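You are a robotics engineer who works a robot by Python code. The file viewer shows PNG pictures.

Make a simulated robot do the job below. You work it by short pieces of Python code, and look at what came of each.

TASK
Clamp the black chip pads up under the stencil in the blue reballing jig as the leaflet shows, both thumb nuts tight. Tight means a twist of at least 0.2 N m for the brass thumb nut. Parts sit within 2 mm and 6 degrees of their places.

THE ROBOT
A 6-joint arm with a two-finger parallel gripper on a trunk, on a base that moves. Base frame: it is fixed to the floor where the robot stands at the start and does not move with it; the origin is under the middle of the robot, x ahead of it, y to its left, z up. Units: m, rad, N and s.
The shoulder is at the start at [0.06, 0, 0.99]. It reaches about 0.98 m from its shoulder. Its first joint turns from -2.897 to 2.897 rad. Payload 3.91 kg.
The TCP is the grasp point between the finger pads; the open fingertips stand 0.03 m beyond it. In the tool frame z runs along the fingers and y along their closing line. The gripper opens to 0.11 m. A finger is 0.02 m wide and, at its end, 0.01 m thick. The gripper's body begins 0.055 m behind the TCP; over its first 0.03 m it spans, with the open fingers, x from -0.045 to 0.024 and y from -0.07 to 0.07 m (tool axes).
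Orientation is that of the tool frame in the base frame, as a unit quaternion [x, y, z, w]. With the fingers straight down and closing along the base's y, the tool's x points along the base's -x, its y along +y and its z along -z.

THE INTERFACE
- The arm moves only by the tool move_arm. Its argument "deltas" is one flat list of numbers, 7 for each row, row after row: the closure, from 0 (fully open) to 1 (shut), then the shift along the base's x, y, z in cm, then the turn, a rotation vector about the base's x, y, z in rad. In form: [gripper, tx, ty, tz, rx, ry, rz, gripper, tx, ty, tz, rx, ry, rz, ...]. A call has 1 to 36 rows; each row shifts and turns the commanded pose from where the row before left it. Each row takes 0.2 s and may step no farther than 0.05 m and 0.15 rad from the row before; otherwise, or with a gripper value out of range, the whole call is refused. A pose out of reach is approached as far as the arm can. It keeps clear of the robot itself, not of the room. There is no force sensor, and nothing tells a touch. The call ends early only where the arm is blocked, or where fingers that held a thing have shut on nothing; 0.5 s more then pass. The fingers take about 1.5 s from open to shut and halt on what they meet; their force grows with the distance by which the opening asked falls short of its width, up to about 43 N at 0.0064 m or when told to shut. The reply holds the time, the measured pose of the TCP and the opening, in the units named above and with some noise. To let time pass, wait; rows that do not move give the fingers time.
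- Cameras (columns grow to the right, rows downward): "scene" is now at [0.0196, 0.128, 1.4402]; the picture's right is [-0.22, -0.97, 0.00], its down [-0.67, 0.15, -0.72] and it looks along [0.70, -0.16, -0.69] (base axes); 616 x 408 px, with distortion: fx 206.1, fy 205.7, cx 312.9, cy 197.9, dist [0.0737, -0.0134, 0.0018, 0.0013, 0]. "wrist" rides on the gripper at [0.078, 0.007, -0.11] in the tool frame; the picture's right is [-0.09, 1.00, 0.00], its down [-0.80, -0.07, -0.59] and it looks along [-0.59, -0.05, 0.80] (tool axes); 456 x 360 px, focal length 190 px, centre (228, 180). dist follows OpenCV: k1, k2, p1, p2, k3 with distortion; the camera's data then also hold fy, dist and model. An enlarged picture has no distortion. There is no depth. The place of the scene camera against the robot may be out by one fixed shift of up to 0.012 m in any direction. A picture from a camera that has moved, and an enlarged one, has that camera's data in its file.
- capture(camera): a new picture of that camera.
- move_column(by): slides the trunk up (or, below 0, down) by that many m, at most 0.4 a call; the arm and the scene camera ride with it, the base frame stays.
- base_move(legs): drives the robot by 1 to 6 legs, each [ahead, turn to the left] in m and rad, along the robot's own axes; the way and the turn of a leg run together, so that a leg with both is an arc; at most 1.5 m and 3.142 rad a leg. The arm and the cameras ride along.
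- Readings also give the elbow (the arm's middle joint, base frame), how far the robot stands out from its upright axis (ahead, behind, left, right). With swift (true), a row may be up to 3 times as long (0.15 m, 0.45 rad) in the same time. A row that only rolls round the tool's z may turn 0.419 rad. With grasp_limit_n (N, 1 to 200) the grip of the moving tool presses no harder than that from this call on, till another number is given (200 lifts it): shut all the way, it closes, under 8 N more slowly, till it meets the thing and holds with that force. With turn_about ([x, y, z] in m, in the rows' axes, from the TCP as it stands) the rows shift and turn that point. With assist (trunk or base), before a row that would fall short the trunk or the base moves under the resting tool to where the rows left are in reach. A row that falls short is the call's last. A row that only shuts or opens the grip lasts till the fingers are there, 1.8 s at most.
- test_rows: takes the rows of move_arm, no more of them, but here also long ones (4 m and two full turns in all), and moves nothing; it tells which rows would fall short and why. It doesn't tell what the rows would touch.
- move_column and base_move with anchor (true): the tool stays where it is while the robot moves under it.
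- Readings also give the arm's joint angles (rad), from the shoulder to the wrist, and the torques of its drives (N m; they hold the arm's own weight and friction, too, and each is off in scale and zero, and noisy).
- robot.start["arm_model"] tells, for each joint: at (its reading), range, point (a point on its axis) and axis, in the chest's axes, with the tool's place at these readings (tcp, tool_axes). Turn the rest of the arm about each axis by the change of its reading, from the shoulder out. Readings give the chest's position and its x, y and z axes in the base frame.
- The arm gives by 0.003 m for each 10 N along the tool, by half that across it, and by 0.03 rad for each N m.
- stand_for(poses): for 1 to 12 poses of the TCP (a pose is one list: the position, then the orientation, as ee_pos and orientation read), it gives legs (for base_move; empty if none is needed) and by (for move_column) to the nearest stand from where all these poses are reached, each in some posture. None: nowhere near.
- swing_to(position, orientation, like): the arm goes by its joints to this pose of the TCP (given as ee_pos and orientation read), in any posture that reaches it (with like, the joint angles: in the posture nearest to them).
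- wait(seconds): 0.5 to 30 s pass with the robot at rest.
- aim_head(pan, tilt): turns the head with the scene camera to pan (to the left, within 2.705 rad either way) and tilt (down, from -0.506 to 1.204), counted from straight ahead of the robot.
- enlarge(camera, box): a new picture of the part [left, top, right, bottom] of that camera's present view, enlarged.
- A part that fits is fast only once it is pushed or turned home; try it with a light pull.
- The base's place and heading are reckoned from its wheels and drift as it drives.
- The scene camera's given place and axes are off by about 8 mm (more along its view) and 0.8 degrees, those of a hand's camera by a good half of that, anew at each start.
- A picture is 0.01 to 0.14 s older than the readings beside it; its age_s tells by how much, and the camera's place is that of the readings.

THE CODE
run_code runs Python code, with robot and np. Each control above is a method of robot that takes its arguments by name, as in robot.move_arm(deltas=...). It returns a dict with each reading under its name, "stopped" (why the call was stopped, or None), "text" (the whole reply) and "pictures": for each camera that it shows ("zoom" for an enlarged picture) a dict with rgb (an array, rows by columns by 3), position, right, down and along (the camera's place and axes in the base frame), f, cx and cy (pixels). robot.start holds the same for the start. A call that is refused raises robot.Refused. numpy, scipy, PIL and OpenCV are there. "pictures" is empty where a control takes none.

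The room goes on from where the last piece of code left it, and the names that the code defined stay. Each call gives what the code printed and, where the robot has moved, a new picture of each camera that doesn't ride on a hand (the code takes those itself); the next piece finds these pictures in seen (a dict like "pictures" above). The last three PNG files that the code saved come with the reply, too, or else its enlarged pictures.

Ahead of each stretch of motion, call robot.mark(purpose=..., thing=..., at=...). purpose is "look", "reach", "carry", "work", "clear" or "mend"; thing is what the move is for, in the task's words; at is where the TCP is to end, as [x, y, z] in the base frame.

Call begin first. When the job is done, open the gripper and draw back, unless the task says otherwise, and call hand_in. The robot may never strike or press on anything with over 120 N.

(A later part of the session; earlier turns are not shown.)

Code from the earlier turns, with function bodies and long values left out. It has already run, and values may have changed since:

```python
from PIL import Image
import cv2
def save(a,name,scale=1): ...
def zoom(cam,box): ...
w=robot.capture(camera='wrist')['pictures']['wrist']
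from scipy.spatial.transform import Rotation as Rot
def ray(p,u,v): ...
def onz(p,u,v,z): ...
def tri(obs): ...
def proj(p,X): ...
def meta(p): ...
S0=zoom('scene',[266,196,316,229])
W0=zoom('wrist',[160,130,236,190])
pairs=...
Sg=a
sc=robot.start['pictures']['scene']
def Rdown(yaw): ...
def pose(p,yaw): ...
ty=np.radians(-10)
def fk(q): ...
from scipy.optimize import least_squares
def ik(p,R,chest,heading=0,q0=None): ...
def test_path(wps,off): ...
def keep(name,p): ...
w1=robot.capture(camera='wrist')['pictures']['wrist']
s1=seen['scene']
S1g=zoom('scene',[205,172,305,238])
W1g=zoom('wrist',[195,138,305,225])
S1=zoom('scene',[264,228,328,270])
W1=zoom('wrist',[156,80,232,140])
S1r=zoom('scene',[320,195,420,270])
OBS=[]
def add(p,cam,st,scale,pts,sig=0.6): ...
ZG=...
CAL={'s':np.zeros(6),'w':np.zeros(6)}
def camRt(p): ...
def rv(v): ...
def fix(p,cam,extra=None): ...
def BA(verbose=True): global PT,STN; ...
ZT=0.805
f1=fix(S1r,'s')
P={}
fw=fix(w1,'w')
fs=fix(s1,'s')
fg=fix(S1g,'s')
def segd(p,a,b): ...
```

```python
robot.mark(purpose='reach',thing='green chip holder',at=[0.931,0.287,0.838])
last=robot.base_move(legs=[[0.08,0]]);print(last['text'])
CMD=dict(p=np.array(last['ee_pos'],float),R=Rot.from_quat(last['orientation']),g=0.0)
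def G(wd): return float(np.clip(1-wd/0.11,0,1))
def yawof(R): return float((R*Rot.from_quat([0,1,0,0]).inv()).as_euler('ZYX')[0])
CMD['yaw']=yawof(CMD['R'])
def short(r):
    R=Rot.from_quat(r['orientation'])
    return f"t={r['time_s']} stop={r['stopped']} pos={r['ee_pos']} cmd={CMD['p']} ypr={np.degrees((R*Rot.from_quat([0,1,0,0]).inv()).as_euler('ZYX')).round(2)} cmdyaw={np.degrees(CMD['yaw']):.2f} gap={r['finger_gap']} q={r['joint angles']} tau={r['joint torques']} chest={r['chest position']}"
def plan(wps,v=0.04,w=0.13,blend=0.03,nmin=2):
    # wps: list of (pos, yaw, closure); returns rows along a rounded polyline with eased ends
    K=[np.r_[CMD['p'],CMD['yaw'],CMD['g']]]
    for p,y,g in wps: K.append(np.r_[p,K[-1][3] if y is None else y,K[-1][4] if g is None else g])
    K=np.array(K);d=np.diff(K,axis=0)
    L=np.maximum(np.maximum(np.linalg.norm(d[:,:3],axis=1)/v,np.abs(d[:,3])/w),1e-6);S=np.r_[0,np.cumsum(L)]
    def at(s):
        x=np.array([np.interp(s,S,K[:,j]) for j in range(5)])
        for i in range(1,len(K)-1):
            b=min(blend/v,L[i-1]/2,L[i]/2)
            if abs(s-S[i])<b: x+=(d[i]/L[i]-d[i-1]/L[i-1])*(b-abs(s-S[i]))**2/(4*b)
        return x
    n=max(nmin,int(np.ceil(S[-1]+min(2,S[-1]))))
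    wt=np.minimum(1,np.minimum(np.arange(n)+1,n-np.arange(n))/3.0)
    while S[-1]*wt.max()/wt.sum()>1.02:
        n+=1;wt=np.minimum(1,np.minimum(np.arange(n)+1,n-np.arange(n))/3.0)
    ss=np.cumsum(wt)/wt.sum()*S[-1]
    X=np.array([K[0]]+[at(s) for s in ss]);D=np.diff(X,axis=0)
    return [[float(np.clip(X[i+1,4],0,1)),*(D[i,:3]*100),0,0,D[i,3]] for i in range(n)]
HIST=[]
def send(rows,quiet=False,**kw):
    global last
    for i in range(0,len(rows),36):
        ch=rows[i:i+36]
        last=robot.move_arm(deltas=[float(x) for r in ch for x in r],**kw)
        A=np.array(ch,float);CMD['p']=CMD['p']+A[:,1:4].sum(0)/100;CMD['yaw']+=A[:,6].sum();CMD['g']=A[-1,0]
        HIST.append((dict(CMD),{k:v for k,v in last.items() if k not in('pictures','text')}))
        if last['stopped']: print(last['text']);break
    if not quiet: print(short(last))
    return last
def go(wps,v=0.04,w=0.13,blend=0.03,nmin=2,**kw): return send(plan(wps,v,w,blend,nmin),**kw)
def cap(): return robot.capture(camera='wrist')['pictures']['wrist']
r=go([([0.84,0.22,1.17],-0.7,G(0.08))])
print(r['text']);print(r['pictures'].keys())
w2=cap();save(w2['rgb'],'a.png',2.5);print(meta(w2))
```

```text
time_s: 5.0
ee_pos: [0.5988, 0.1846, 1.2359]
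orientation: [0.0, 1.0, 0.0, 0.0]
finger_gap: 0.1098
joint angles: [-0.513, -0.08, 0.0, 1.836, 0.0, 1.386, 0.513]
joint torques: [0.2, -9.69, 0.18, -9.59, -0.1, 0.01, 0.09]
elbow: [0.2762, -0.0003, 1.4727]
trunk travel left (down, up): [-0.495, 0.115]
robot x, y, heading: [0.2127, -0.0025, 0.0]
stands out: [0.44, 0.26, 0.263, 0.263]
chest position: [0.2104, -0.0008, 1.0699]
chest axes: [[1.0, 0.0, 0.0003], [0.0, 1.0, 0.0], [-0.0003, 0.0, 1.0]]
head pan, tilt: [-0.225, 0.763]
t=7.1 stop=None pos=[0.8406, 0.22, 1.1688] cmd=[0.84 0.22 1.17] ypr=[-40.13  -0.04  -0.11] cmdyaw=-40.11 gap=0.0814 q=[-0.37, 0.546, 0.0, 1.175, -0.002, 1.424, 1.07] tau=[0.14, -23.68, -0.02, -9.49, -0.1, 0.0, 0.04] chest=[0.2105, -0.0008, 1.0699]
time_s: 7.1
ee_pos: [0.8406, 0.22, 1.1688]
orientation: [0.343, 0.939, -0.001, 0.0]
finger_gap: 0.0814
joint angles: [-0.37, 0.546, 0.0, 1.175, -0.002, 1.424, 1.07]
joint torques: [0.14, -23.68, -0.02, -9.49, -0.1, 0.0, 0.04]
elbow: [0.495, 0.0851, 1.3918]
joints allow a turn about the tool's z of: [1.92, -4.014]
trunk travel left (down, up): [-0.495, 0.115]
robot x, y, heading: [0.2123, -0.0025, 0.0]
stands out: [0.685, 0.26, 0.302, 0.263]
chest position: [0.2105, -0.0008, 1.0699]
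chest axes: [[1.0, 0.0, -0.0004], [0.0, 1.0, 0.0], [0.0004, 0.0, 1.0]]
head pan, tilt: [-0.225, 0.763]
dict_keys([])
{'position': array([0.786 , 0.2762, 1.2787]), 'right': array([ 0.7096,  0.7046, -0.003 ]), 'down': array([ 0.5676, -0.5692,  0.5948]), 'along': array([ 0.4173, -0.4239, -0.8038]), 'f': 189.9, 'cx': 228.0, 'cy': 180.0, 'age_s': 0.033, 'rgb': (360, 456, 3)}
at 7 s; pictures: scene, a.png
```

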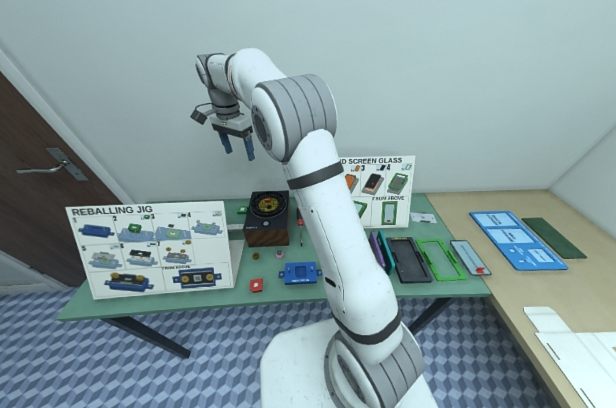

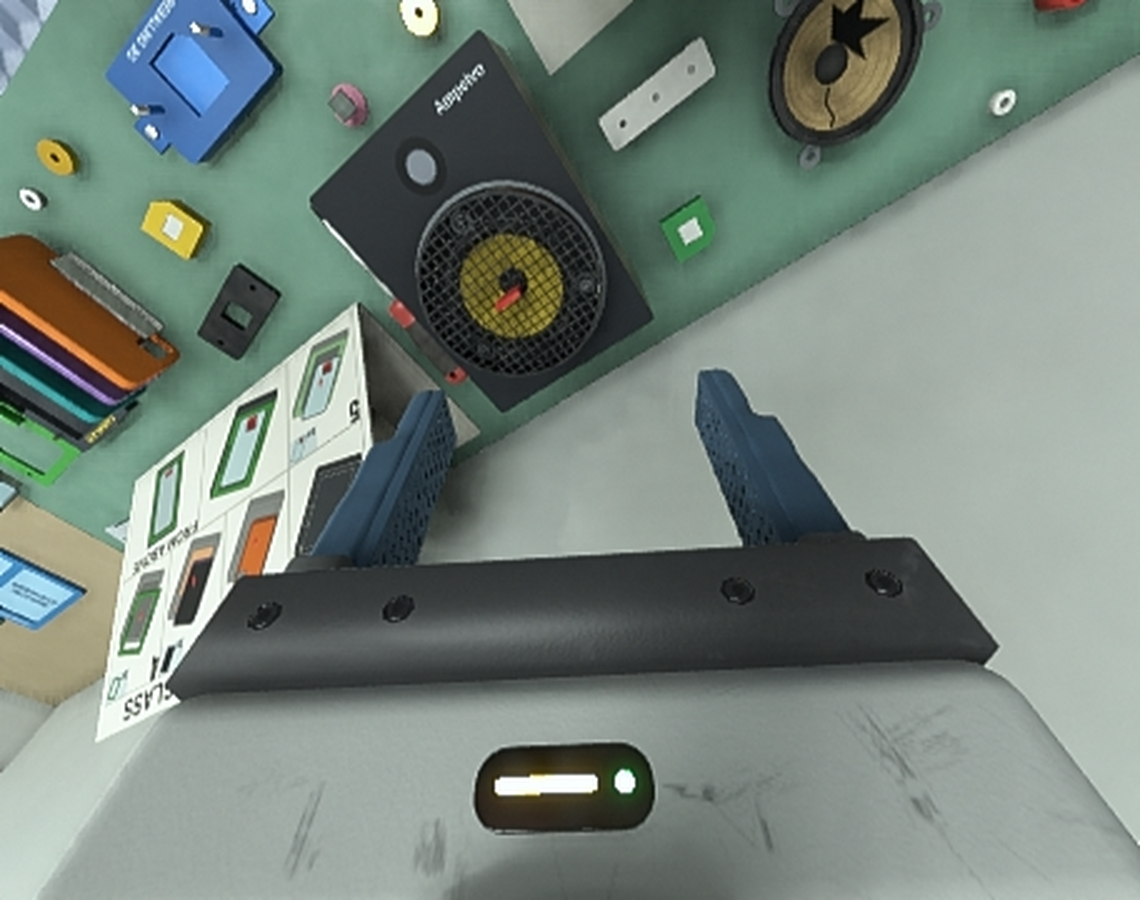

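```python
def wz(u,v,k=6):
    hw,hh=228/k,180/k
    u=float(np.clip(u,hw,456-hw));v=float(np.clip(v,hh,360-hh))
    return zoom('wrist',[round(u-hw),round(v-hh),round(u-hw)+round(2*hw),round(v-hh)+round(2*hh)])
W2s=wz(380,45,3);W2g=wz(268,75,4);W2j=wz(80,35,5)
save(W2s['rgb'],'a.png',2.5);save(W2g['rgb'],'b.png',2.5);save(W2j['rgb'],'c.png',2.5)
print(onz(fix(w2,'w'),1003/2.5,102/2.5,0.813))
```

```text
[1.0313 0.5171 0.813 ]
at 7 s; pictures: a.png, b.png, c.png
```

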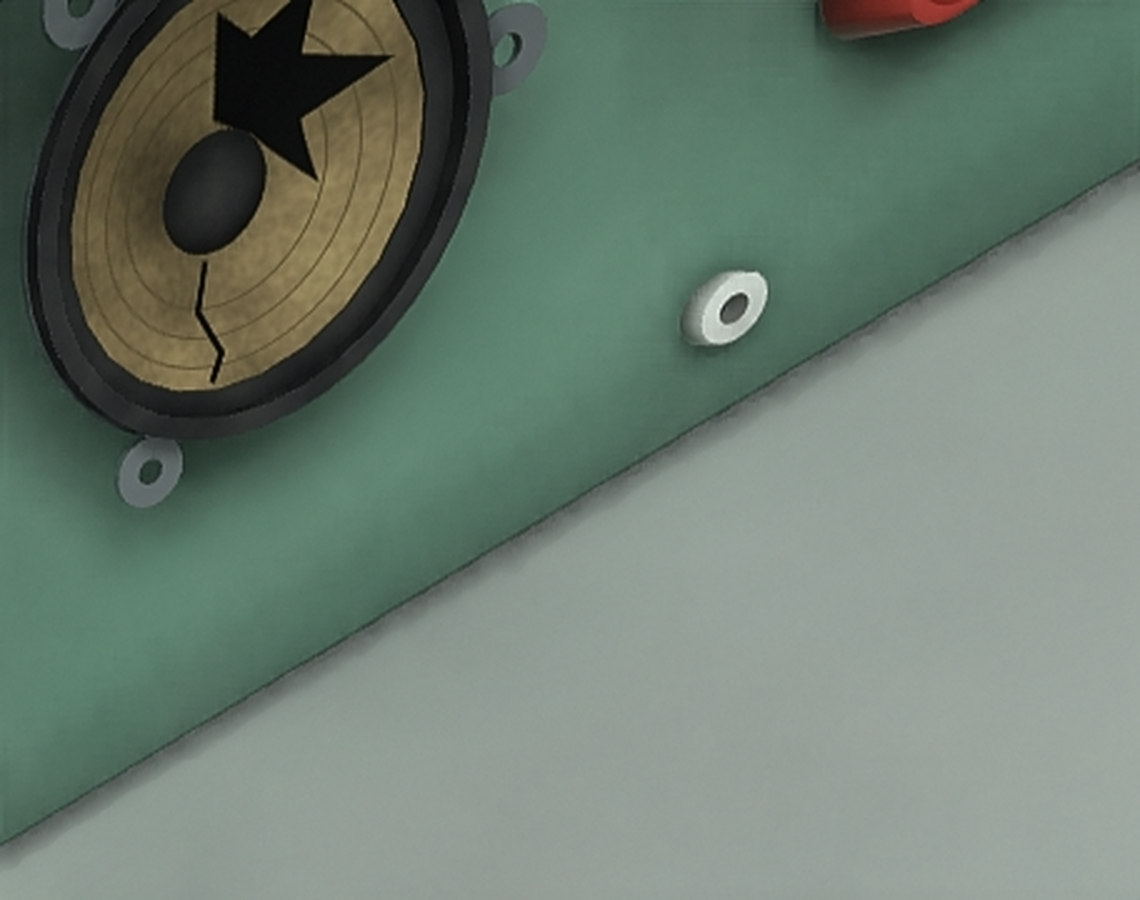

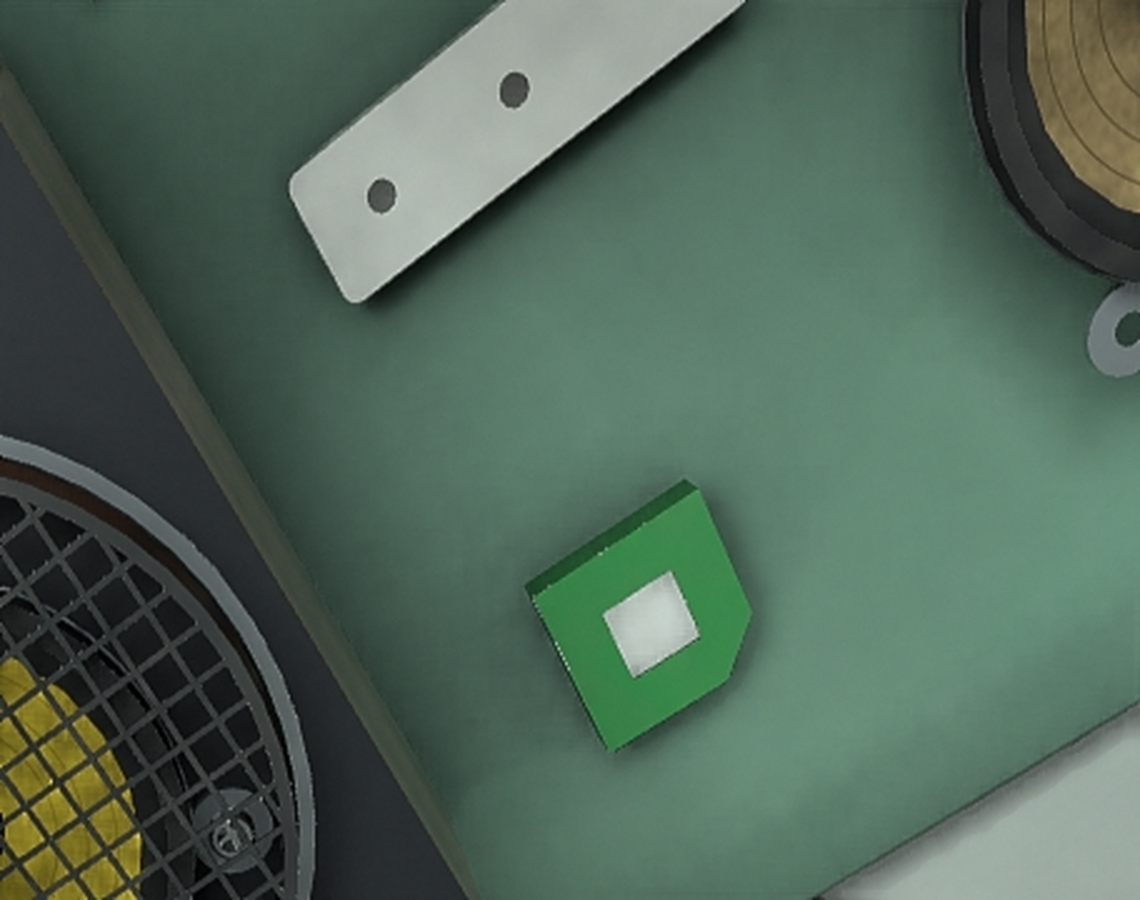

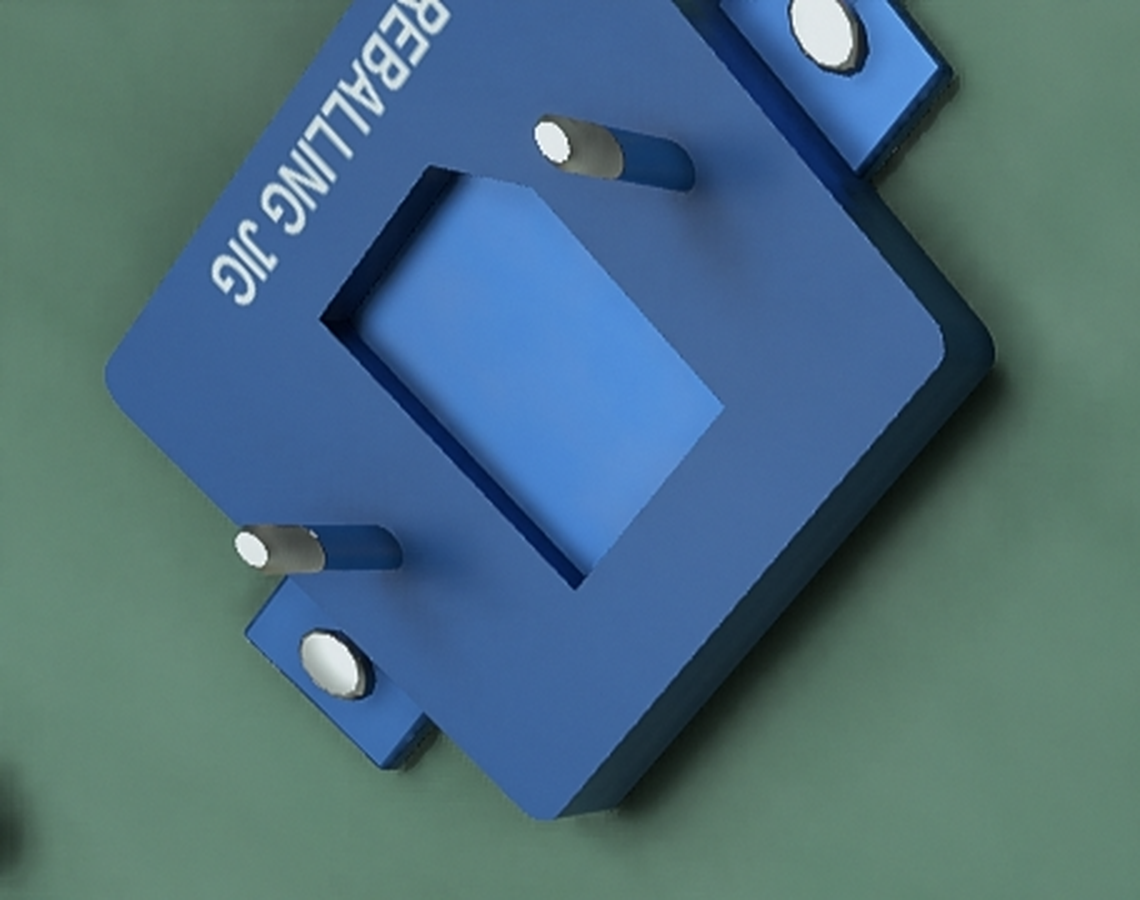

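```python
add(W2j,'w',2,2.5,dict(studL_top=(552,142),studR_top=(251,549),screwR=(331,664),pk_farL=(725,406),pk_farR=(576,590),pk_nearR=(319,319),pk_ch1=(431,165),pk_ch2=(532,186)))
add(W2g,'w',2,2.5,dict(g_nl=(699,489),g_c1=(752,611),g_c2=(728,680),g_fr=(610,752),g_nr=(533,598),g_nlb=(688,479),bar1=(514,90),bar2=(382,196)))
STAND={0:0,1:1}
CUR=2
def BA(verbose=True):
    global PT,STN,ZZ
    names=sorted({o['n'] for o in OBS});sts=sorted({(o['cam'],o['st']) for o in OBS})
    for o in OBS: STAND.setdefault(o['st'],CUR)
    nb=max(STAND.values())+1
    zg=sorted({ZG.get(n,n) for n in names})
    X0={}
    for n in names:
        ob=[(fix(o['p'],o['cam']),*o['uv']) for o in OBS if o['n']==n]
        X0[n]=tri(ob)[0] if len({(o['cam'],o['st']) for o in OBS if o['n']==n})>1 else onz(*ob[0],0.82)
    j0=12+3*nb
    x0=np.r_[CAL['s'],CAL['w'],np.zeros(3*nb),np.zeros(6*len(sts)),np.concatenate([X0[n][:2] for n in names]),[np.mean([X0[n][2] for n in names if ZG.get(n,n)==g]) for g in zg]]
    i0=j0+6*len(sts);i1=i0+2*len(names)
    Rs=np.array([camRt(o['p'])[0] for o in OBS]);ts=np.array([camRt(o['p'])[1] for o in OBS])
    ci=np.array([0 if o['cam']=='s' else 1 for o in OBS]);si=np.array([sts.index((o['cam'],o['st'])) for o in OBS]);bi=np.array([STAND[o['st']] for o in OBS])
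    ni=np.array([names.index(o['n']) for o in OBS]);zi=np.array([zg.index(ZG.get(n,n)) for n in names])
    F=np.array([o['p']['f'] for o in OBS]);C=np.array([[o['p']['cx'],o['p']['cy']] for o in OBS]);UV=np.array([o['uv'] for o in OBS]);SG=np.array([o['sig'] for o in OBS])
    bs=np.tile([0.002,0.002,0.003],(nb,1));bs[CUR]=1e-5
    def pts(x): return np.c_[x[i0:i1].reshape(-1,2),x[i1:][zi]]
    def f(x):
        cal=x[:12].reshape(2,6);st=x[j0:i0].reshape(-1,6);B=x[12:j0].reshape(-1,3)
        t=ts+np.einsum('nij,nj->ni',Rs,cal[ci,3:])+st[si,3:]
        R=Rot.from_rotvec(st[:,:3]).as_matrix()[si]@Rs@Rot.from_rotvec(cal[:,:3]).as_matrix()[ci]
        P=pts(x)[ni];b=B[bi];P=P+np.c_[b[:,0]-b[:,2]*P[:,1],b[:,1]+b[:,2]*P[:,0],0*b[:,0]]
        c=np.einsum('nji,nj->ni',R,P-t)
        e=(C+F[:,None]*c[:,:2]/c[:,2:]-UV)/SG[:,None]
        return np.r_[e.ravel(),cal[0,:3]/0.009,cal[0,3:]/0.007,cal[1,:3]/0.005,cal[1,3:]/0.003,(B/bs).ravel(),(st[:,:3]/0.0008).ravel(),(st[:,3:]/0.0004).ravel()]
    s=least_squares(f,x0,x_scale=0.001,loss='soft_l1',f_scale=2)
    x=s.x;CAL['s']=x[:6].copy();CAL['w']=x[6:12].copy();PT=dict(zip(names,pts(x)));STN=dict(zip(sts,x[j0:i0].reshape(-1,6)))
    sd=np.sqrt(np.diag(np.linalg.pinv(s.jac.T@s.jac)))
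    e=s.fun[:2*len(OBS)].reshape(-1,2)
    print('rms',np.sqrt((e**2).mean()),'cal',CAL,'sd w',sd[6:12],'base',x[12:j0])
    print('bad',[(o['n'],o['cam'],o['st'],ee.round(1)) for o,ee in zip(OBS,e) if np.abs(ee).max()>2.5])
    ZZ={g:(round(float(x[i1+i]),4),round(float(sd[i1+i]),4)) for i,g in enumerate(zg)};print('z',ZZ)
    if verbose:
        for n in names:
            if verbose is True or n.startswith(verbose): print(n,PT[n])
        for k in STN: print(k,STN[k])
BA()
f2=fix(W2s,'w')
print('spacer2',onz(f2,733/2.5,308/2.5,ZZ['T'][0]+0.008),[onz(f2,u/2.5,v/2.5,ZZ['T'][0]+0.008) for u,v in [(760,274),(704,342)]])
print('edge',[onz(f2,u/2.5,v/2.5,ZZ['T'][0]) for u,v in [(0,843),(1139,160)]])
S2st=zoom('scene',[398,200,450,235]);save(S2st['rgb'],'a.png',2)
a=zoom('scene',[380,180,560,310]);save(a['rgb'],'b.png',2)
S2h=zoom('scene',[170,45,290,165]);save(S2h['rgb'],'c.png',2)
```

```text
rms 0.39445697689043707 cal {'s': array([-0.0005,  0.0101,  0.0021,  0.0031,  0.0099, -0.0019]), 'w': array([ 0.0016,  0.0035, -0.    , -0.0002,  0.0014, -0.0001])} sd w [0.0022 0.0027 0.0032 0.0024 0.0027 0.0026] base [-0.     -0.0006  0.0014 -0.0003  0.0009  0.0006  0.     -0.     -0.    ]
bad []
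z {'T': (0.8032, 0.0044), 'bar': (0.8197, 0.0042), 'box': (0.9094, 0.004), 'chip': (0.8212, 0.0041), 'foot': (0.805, 0.0047), 'g': (0.8169, 0.0045), 'jig': (0.8197, 0.004), 'leaf_tr': (1.0668, 0.0061), 'screw': (0.8106, 0.0041), 'stud': (0.8477, 0.0039), 'tweet': (0.9087, 0.0041)}
bar1 [0.8329 0.3235 0.8197]
bar2 [0.8275 0.2941 0.8197]
box_fl [0.9347 0.224  0.9094]
box_fr [0.9054 0.0669 0.9094]
box_nl [0.7249 0.2612 0.9094]
box_nlb [0.7255 0.2612 0.8032]
box_nr [0.6959 0.1053 0.9094]
box_nrb [0.6971 0.1056 0.8032]
chip_farL [0.672  0.154  0.8212]
chip_farR [0.6701 0.1382 0.8212]
foot [0.7657 0.2756 0.805 ]
g_c1 [0.9448 0.3021 0.8169]
g_c2 [0.953  0.2899 0.8169]
g_fr [0.9466 0.2608 0.8169]
g_nl [0.9161 0.3081 0.8169]
g_nlb [0.9166 0.3085 0.8032]
g_nr [0.9077 0.2688 0.8169]
leaf_tr [0.7252 0.2832 1.0668]
pk_ch1 [0.5522 0.0969 0.8197]
pk_ch2 [0.5637 0.1051 0.8197]
pk_farL [0.594  0.0994 0.8197]
pk_farR [0.5865 0.0593 0.8197]
pk_nearR [0.5466 0.0667 0.8197]
screwL [0.5824 0.1498 0.8106]
screwR [0.5578 0.0162 0.8106]
studL_top [0.5774 0.1223 0.8477]
studR_top [0.5629 0.0439 0.8477]
tweet [0.7411 0.1784 0.9087]
('s', 0) [-0.0004 -0.0001 -0.      0.     -0.0001  0.    ]
('s', 1) [ 0.0004  0.0001 -0.     -0.      0.0001 -0.0001]
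('w', 0) [ 0.0004 -0.     -0.0002 -0.      0.0001 -0.0001]
('w', 1) [-0.0003  0.0002  0.0002  0.     -0.0001  0.    ]
('w', 2) [-0.0001 -0.      0.0001 -0.      0.      0.0001]
spacer2 [1.0327 0.5181 0.8112] [array([1.0298, 0.5254, 0.8112]), array([1.0352, 0.5102, 0.8112])]
edge [array([1.021 , 0.3057, 0.8032]), array([1.0773, 0.6059, 0.8032])]
at 7 s; pictures: a.png, b.png, c.png
```

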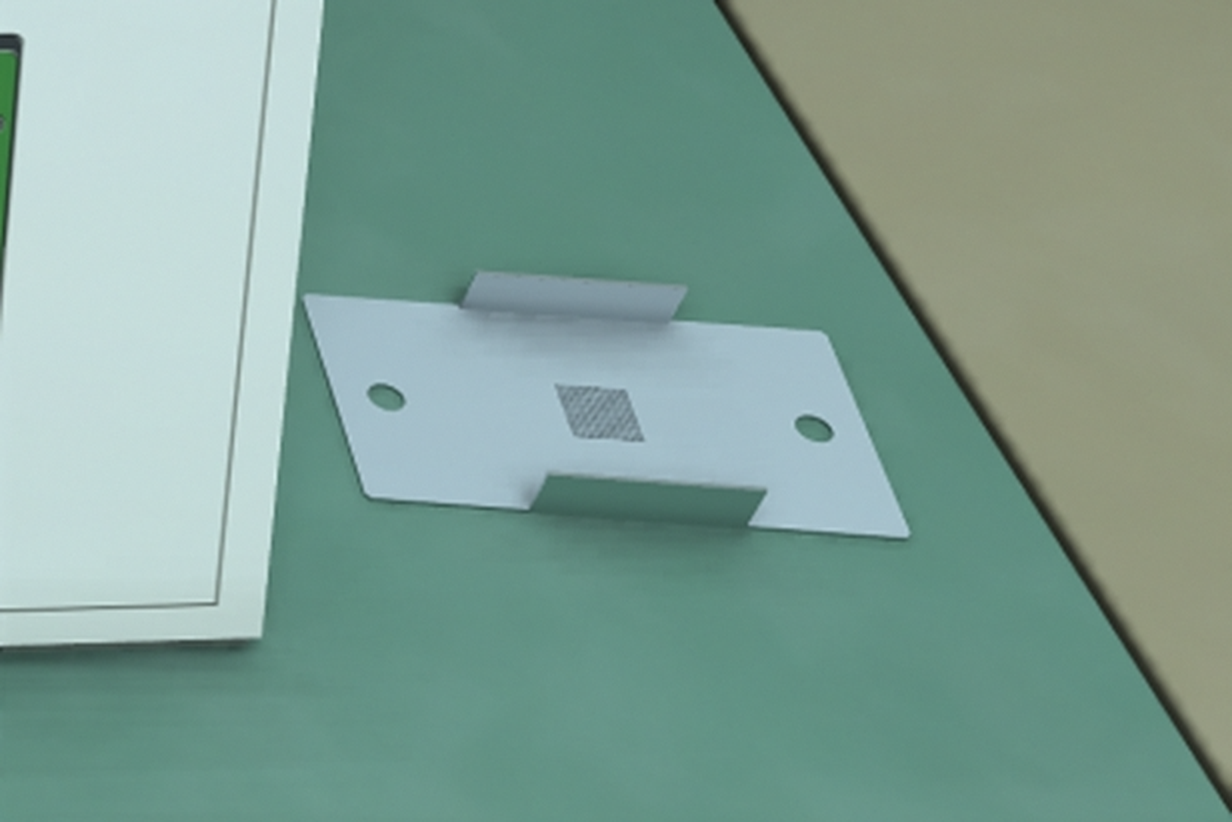

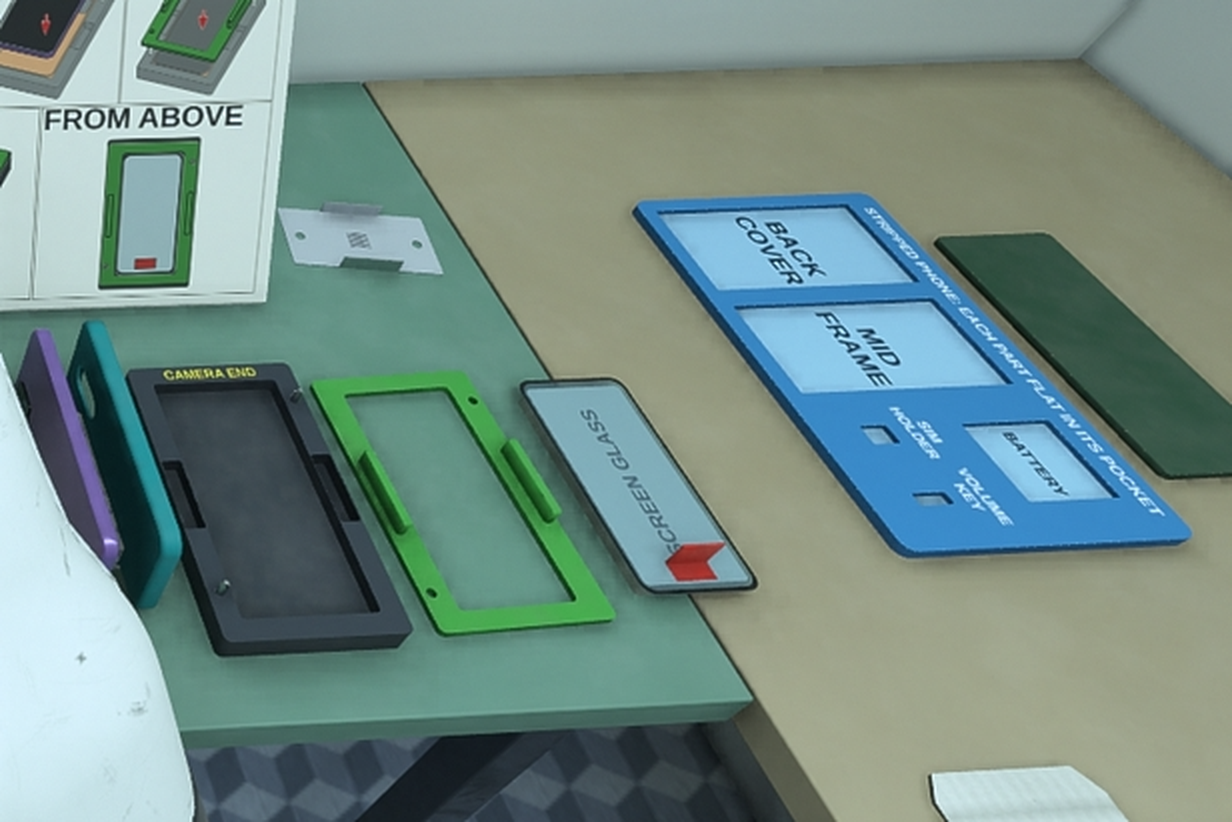

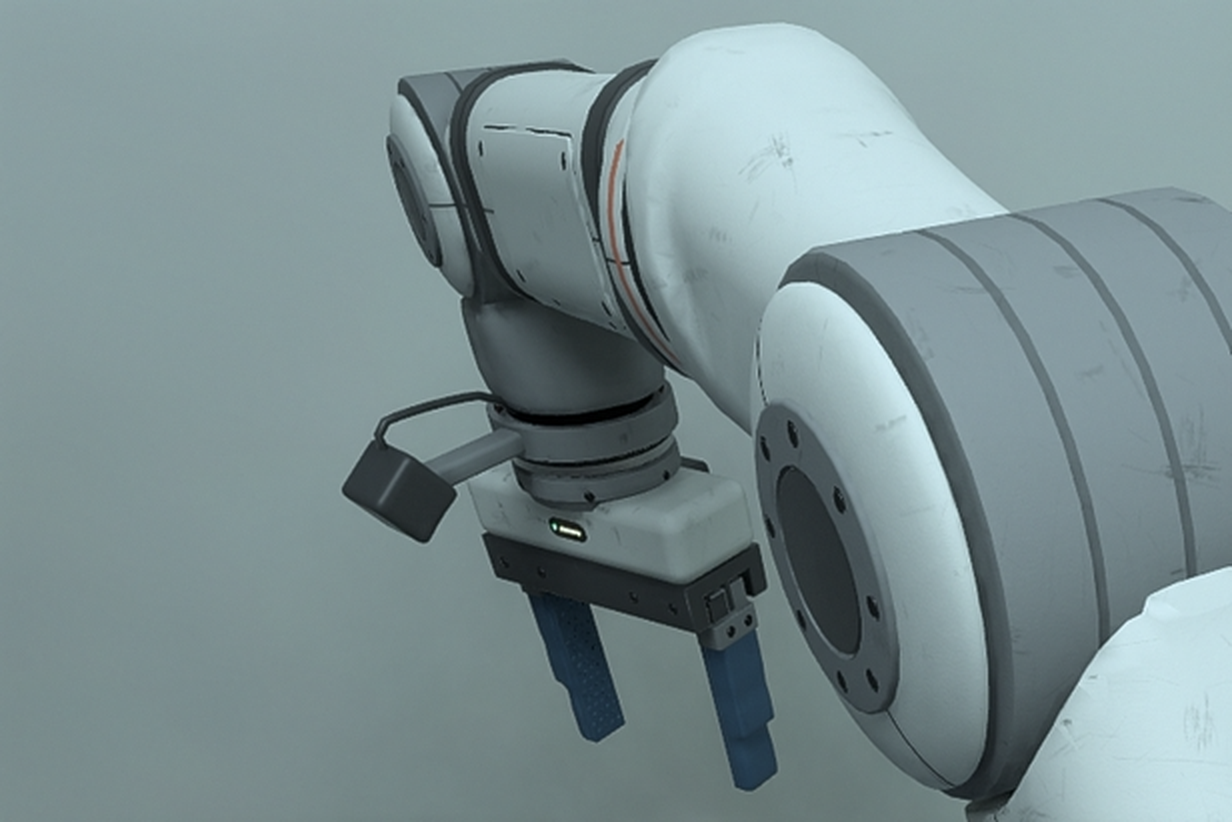

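```python
yg=np.radians(-101.8)
r=go([([0.90,0.272,1.06],-1.65,G(0.062)),([0.930,0.286,0.97],yg,G(0.06)),([0.930,0.286,0.93],yg,None)])
w3=cap();save(w3['rgb'],'a.png',2.5);print(meta(w3))
uv=proj(fix(w3,'w'),[0.931,0.284,0.817])[0];W3=wz(*uv,5);save(W3['rgb'],'b.png',2.5)
S3=zoom('scene',[185,120,305,240]);save(S3['rgb'],'c.png',2)
```

```text
t=10.2 stop=None pos=[0.9304, 0.2853, 0.9295] cmd=[0.93  0.286 0.93 ] ypr=[-101.7     0.13   -0.34] cmdyaw=-101.80 gap=0.0614 q=[-0.408, 1.035, 0.0, 0.93, 0.003, 1.18, 2.183] tau=[0.21, -29.69, 0.18, -9.08, -0.06, -0.05, 0.04] chest=[0.2104, -0.0008, 1.0699]
{'position': array([0.9526, 0.3591, 1.0387]), 'right': array([ 0.9569, -0.2902, -0.0046]), 'down': array([-0.2308, -0.7704,  0.5943]), 'along': array([-0.176 , -0.5677, -0.8042]), 'f': 189.9, 'cx': 228.0, 'cy': 180.0, 'age_s': 0.041, 'rgb': (360, 456, 3)}
at 10 s; pictures: scene, a.png, b.png, c.png
```

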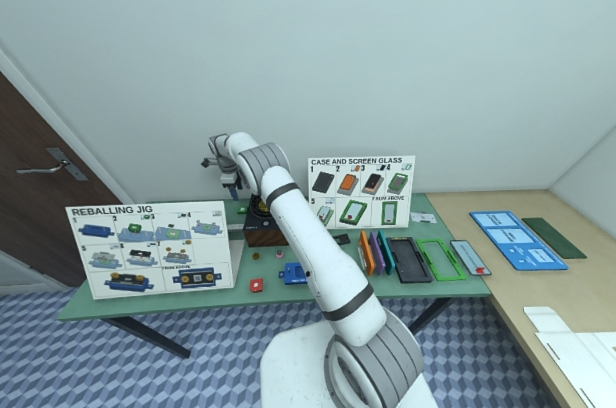

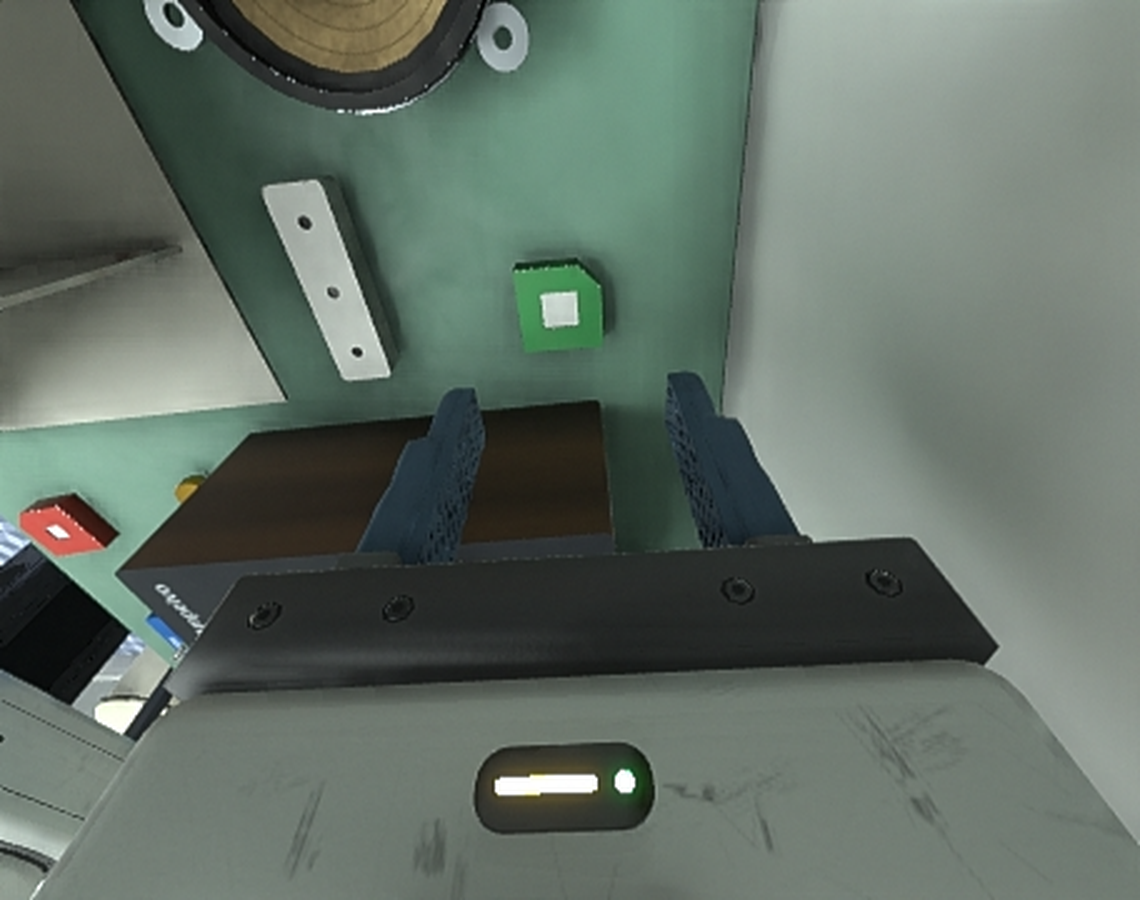

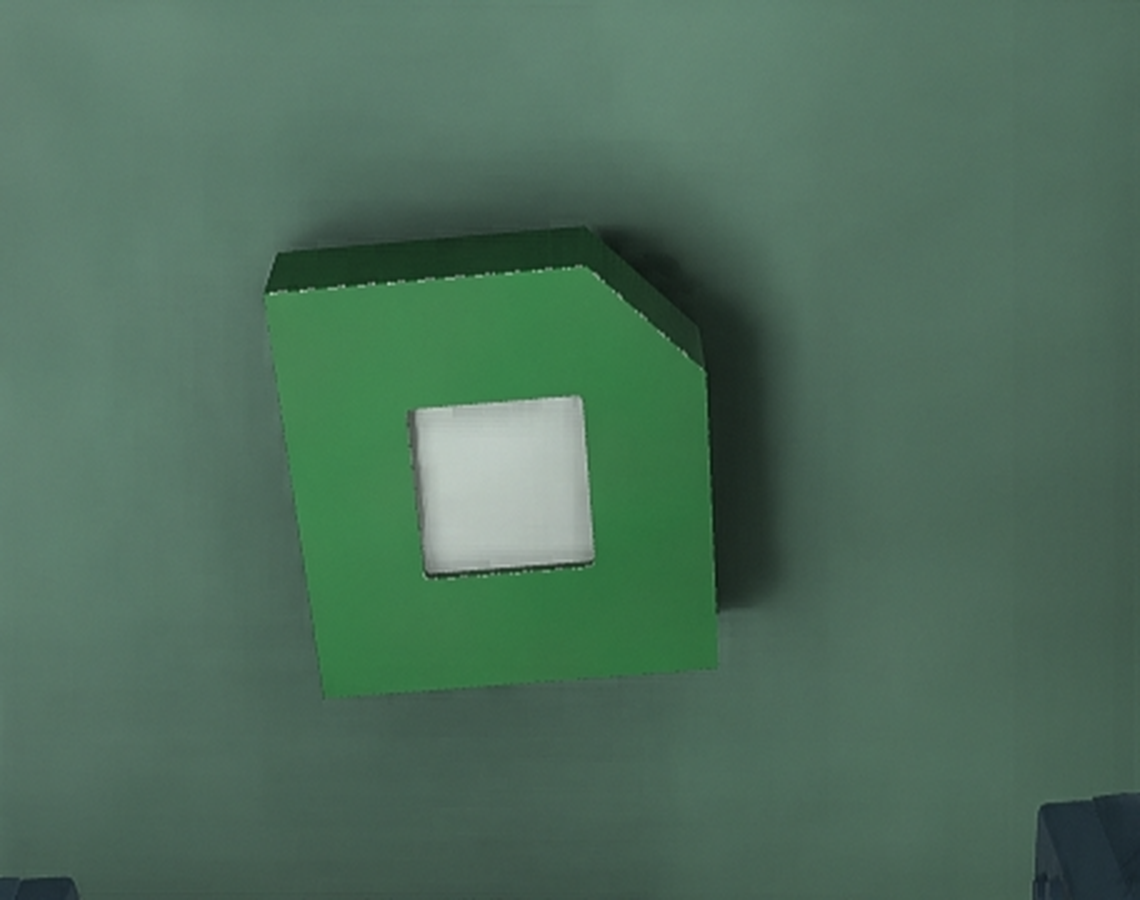

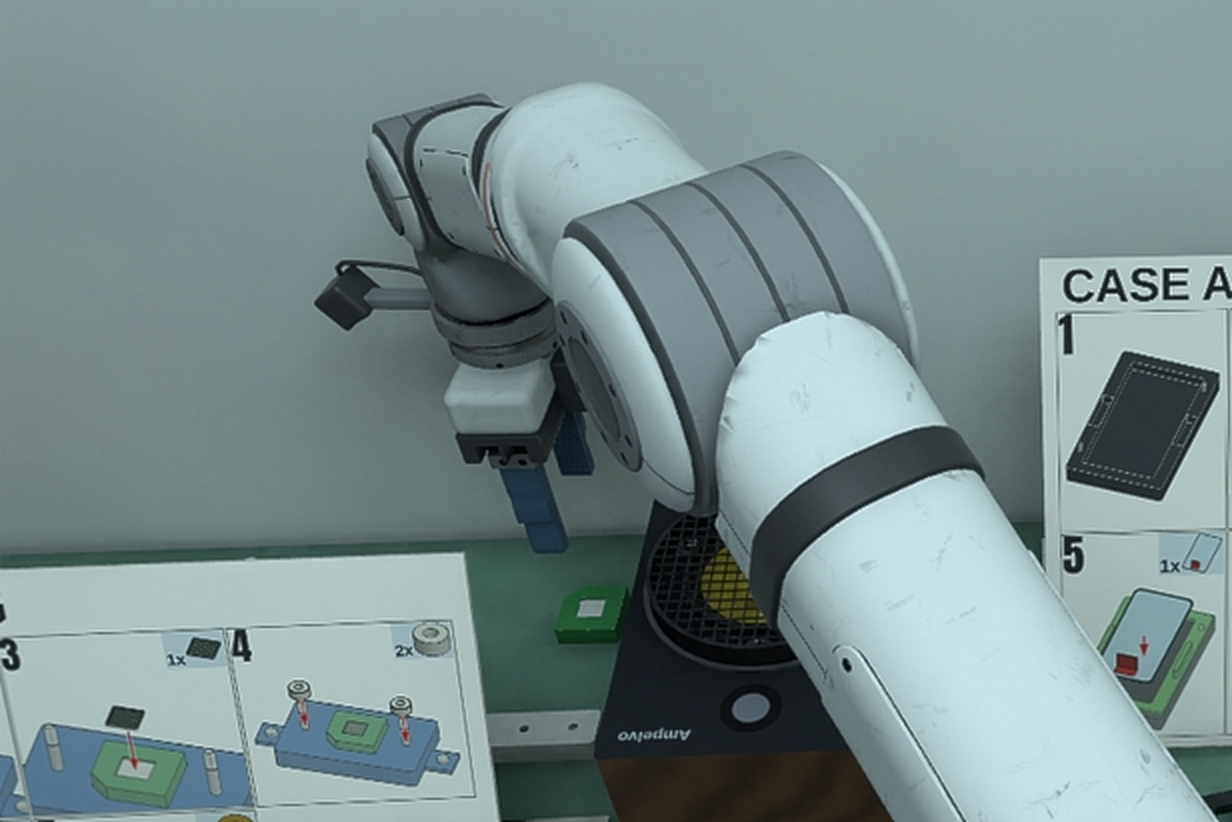

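```python
from scipy.ndimage import map_coordinates, gaussian_filter
from PIL import ImageDraw
def prep(p,s=0.7): return gaussian_filter(p['rgb'].astype(float),(s,s,0))
def samp(I,xy): return np.stack([map_coordinates(I[...,c],[xy[...,1]-0.5,xy[...,0]-0.5],order=1,mode='nearest') for c in range(3)],-1)
def edge_search(I,pts,nrm,rng=3):
    s=np.arange(-rng-0.5,rng+0.51,0.25)
    V=samp(I,pts[:,None,:]+s[None,:,None]*nrm[:,None,:])
    g=np.linalg.norm(V[:,4:]-V[:,:-4],axis=2);sc_=s[2:-2];k=g.argmax(1)
    wgt=np.maximum(g-0.6*g.max(1,keepdims=True),0)*(np.abs(sc_[None]-sc_[k][:,None])<1.3)
    off=(wgt*sc_).sum(1)/(wgt.sum(1)+1e-9)
    return pts+off[:,None]*nrm,g.max(1)
def fit_line(I,a,b,rng=2.5,lo=0.12,hi=0.88):
    a=np.array(a,float);b=np.array(b,float);d=(b-a)/np.linalg.norm(b-a);n=np.array([-d[1],d[0]])
    t=np.linspace(lo,hi,max(8,int(np.linalg.norm(b-a)*0.7)))
    q,g=edge_search(I,a+t[:,None]*(b-a),np.tile(n,(len(t),1)),rng)
    vx,vy,x,y=cv2.fitLine(q.astype(np.float32),cv2.DIST_HUBER,0.4,0.001,0.001).ravel()
    return np.cross([x,y,1],[x+vx,y+vy,1]).astype(float)
def refine_poly(p,cs,scale=1,rng=2.5):
    I=prep(p);cs=np.array(cs,float)/scale;n=len(cs)
    L=[fit_line(I,cs[i],cs[(i+1)%n],rng) for i in range(n)]
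    X=np.array([np.cross(L[i-1],L[i]) for i in range(n)]);return X[:,:2]/X[:,2:]
def show(p,name,scale=2.5,polys=(),pts=()):
    im=Image.fromarray(p['rgb']).resize((int(p['rgb'].shape[1]*scale),int(p['rgb'].shape[0]*scale)),Image.LANCZOS);d=ImageDraw.Draw(im)
    cols=['red','yellow','cyan','magenta','lime','orange']
    for i,q in enumerate(polys):
        q=[tuple(x) for x in np.array(q)*scale];d.line(q+[q[0]],fill=cols[i%6],width=1)
    for x,y in np.array(pts).reshape(-1,2)*scale: d.line([x-5,y,x+5,y],fill='red');d.line([x,y-5,x,y+5],fill='red')
    im.save(name)
gn=['g_nl','g_c1','g_c2','g_fr','g_nr']
c3=refine_poly(W3,[(265,294),(585,266),(706,372),(718,667),(324,698)],2.5);print(c3*2.5)
add(W3,'w',3,1,dict(zip(gn,c3)),0.5);add(W3,'w',3,2.5,dict(g_nlb=(278,253)),0.7)
cp=refine_poly(W3,[(406,408),(582,395),(594,568),(425,580)],2.5,1.5)
# wide-angle points
tiles=[];TZ={}
for n in ['bar1','bar2','foot','box_nl']:
    uv=proj(fix(w3,'w'),PT[n])[0];z=wz(*uv,6);TZ[n]=z;tiles.append(z['rgb'])
save(np.vstack([np.hstack(tiles[:2]),np.hstack(tiles[2:])]),'a.png',1.5)
F3=wz(232,165,3.3);save(F3['rgb'],'b.png',3);st3=dict(last)
```

```text
[[263.2424 292.8058]
 [586.441  265.3343]
 [705.9258 371.1933]
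 [719.1142 668.9419]
 [324.6606 697.9832]]
at 10 s; pictures: a.png, b.png
```

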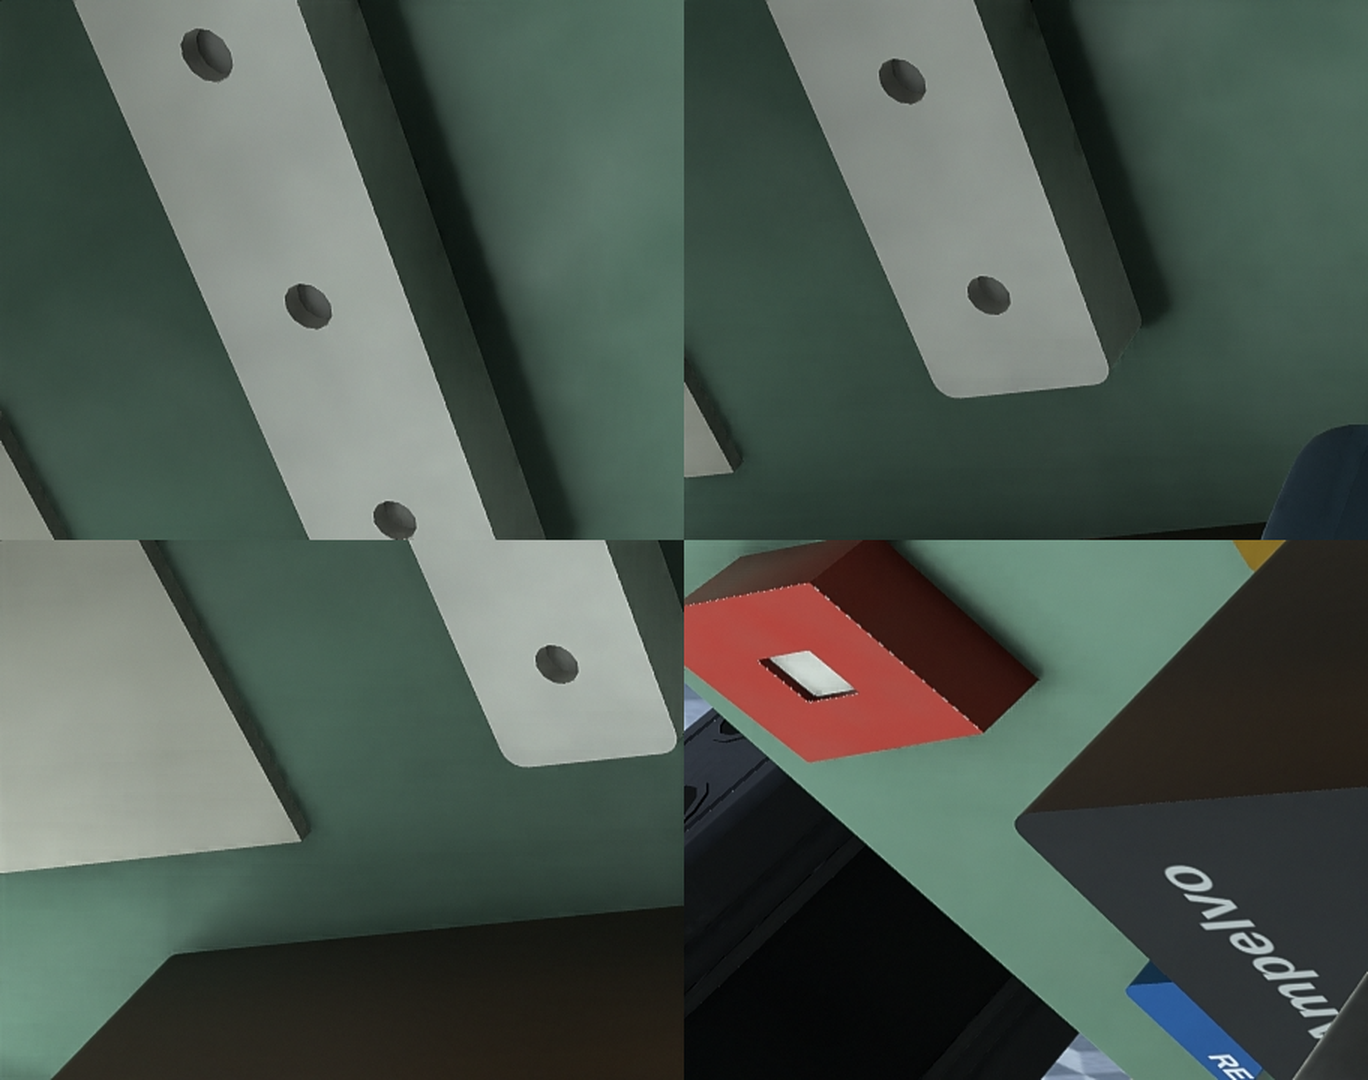

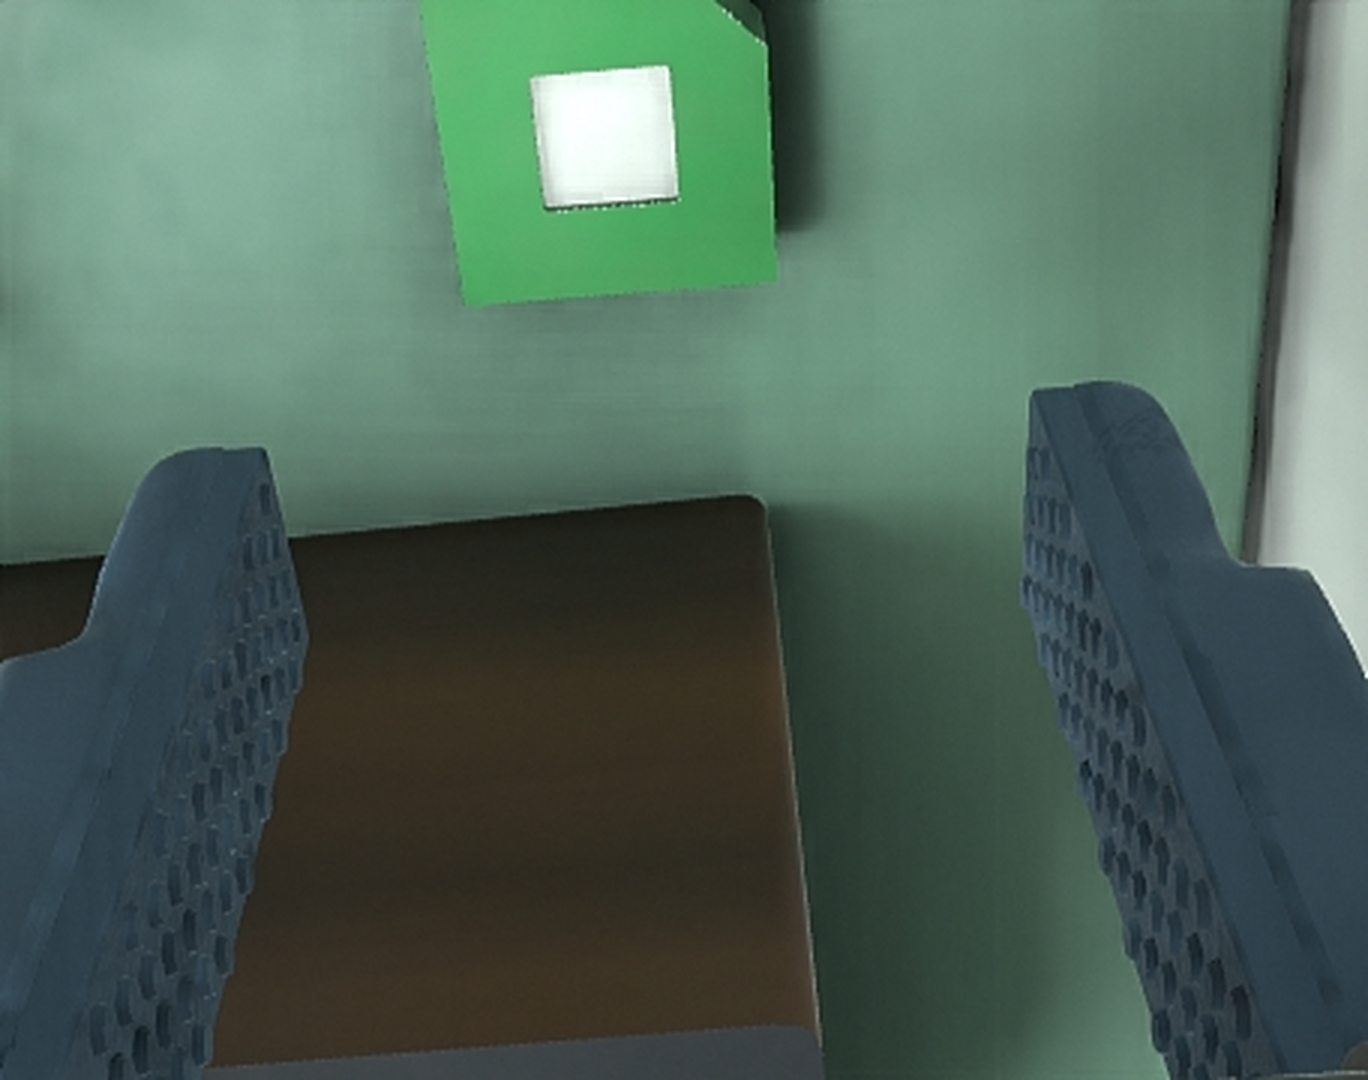

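```python
add(TZ['bar1'],'w',3,1.5,dict(bar1=(308.5,306)),0.6);add(TZ['bar2'],'w',3,1.5,dict(bar2=(989-684,295.5)),0.6)
add(TZ['foot'],'w',3,1.5,dict(foot=(302,841-540)),1);add(TZ['foot'],'w',3,1.5,dict(box_nlb=(169,955-540)),3);add(TZ['box_nl'],'w',3,1.5,dict(box_nl=(1008-684,815-540)),5)
BA(('g_','pk','stud'))
def toolcam(p,r):
    Rt=Rot.from_quat(r['orientation']).as_matrix();R,t=camRt(p);return Rt.T@R,Rt.T@(t-np.array(r['ee_pos']))
TC=[toolcam(w,robot.start),toolcam(w2,HIST[0][1]),toolcam(w3,st3)]
for R,t in TC: print(Rot.from_matrix(R).as_rotvec(),t)
RTC=Rot.from_matrix([x[0] for x in TC]).mean().as_matrix();tTC=np.mean([x[1] for x in TC],0)
def intool(p):
    q=dict(p);q.update(position=tTC,right=RTC[:,0],down=RTC[:,1],along=RTC[:,2]);return fix(q,'w')
def ony(p,u,v,y):
    o,d=ray(p,u,v);return o+d*(y-o[1])/d[1]
ft=intool(F3)
for (u,v),s in [((266,448),-1),((307,637),-1),((1031,392),1),((1020,590),1)]:
    print(ony(ft,u/3,v/3,s*0.0614/2),onz(ft,u/3,v/3,0.03))
print(st3['orientation'])
```

```text
rms 0.4389586526841116 cal {'s': array([-0.0009,  0.0076, -0.0031,  0.0059,  0.013 , -0.006 ]), 'w': array([ 0.0015,  0.0045, -0.0064, -0.0007, -0.0039, -0.0037])} sd w [0.0018 0.0026 0.003  0.0012 0.0024 0.0029] base [-0.0005 -0.0015  0.0009 -0.0008 -0.0009  0.      0.      0.     -0.    ]
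bad []
z {'T': (0.8028, 0.0038), 'bar': (0.8187, 0.0038), 'box': (0.908, 0.0037), 'chip': (0.821, 0.0038), 'foot': (0.8056, 0.0038), 'g': (0.8162, 0.0038), 'jig': (0.8197, 0.0038), 'leaf_tr': (1.0678, 0.0062), 'screw': (0.8108, 0.0039), 'stud': (0.8477, 0.0038), 'tweet': (0.9085, 0.0041)}
g_c1 [0.9385 0.3059 0.8162]
g_c2 [0.9466 0.2936 0.8162]
g_fr [0.9406 0.2645 0.8162]
g_nl [0.9095 0.3119 0.8162]
g_nlb [0.9096 0.3119 0.8028]
g_nr [0.9015 0.2726 0.8162]
pk_ch1 [0.5468 0.0983 0.8197]
pk_ch2 [0.5583 0.1065 0.8197]
pk_farL [0.5886 0.101  0.8197]
pk_farR [0.5813 0.0608 0.8197]
pk_nearR [0.5413 0.068  0.8197]
studL_top [0.5719 0.1239 0.8477]
studR_top [0.5578 0.0454 0.8477]
('s', 0) [-0.0004 -0.0001  0.     -0.     -0.0001  0.0001]
('s', 1) [ 0.0003  0.0001 -0.     -0.      0.0001 -0.0001]
('w', 0) [ 0.0005 -0.0002 -0.0002  0.      0.0002 -0.    ]
('w', 1) [-0.      0.0001  0.0001  0.0001 -0.0001  0.0001]
('w', 2) [-0.0002  0.0003  0.0002 -0.0002 -0.0002 -0.0001]
('w', 3) [0.0001 0.0001 0.0001 0.0002 0.0001 0.0001]
[-0.4802 -0.5274  1.5952] [ 0.0777  0.0052 -0.1099]
[-0.4804 -0.5269  1.5971] [ 0.0779  0.0076 -0.11  ]
[-0.4837 -0.5271  1.5992] [ 0.077   0.0061 -0.1091]
[ 0.0111 -0.0307  0.0243] [ 0.008  -0.0322  0.03  ]
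[-0.0072 -0.0307  0.0237] [-0.0114 -0.0324  0.03  ]
[0.0118 0.0307 0.0231] [0.0081 0.032  0.03  ]
[-0.0074  0.0307  0.024 ] [-0.0115  0.0318  0.03  ]
[0.775, 0.631, -0.001, -0.003]
at 10 s; pictures: none, as the robot has not moved
```

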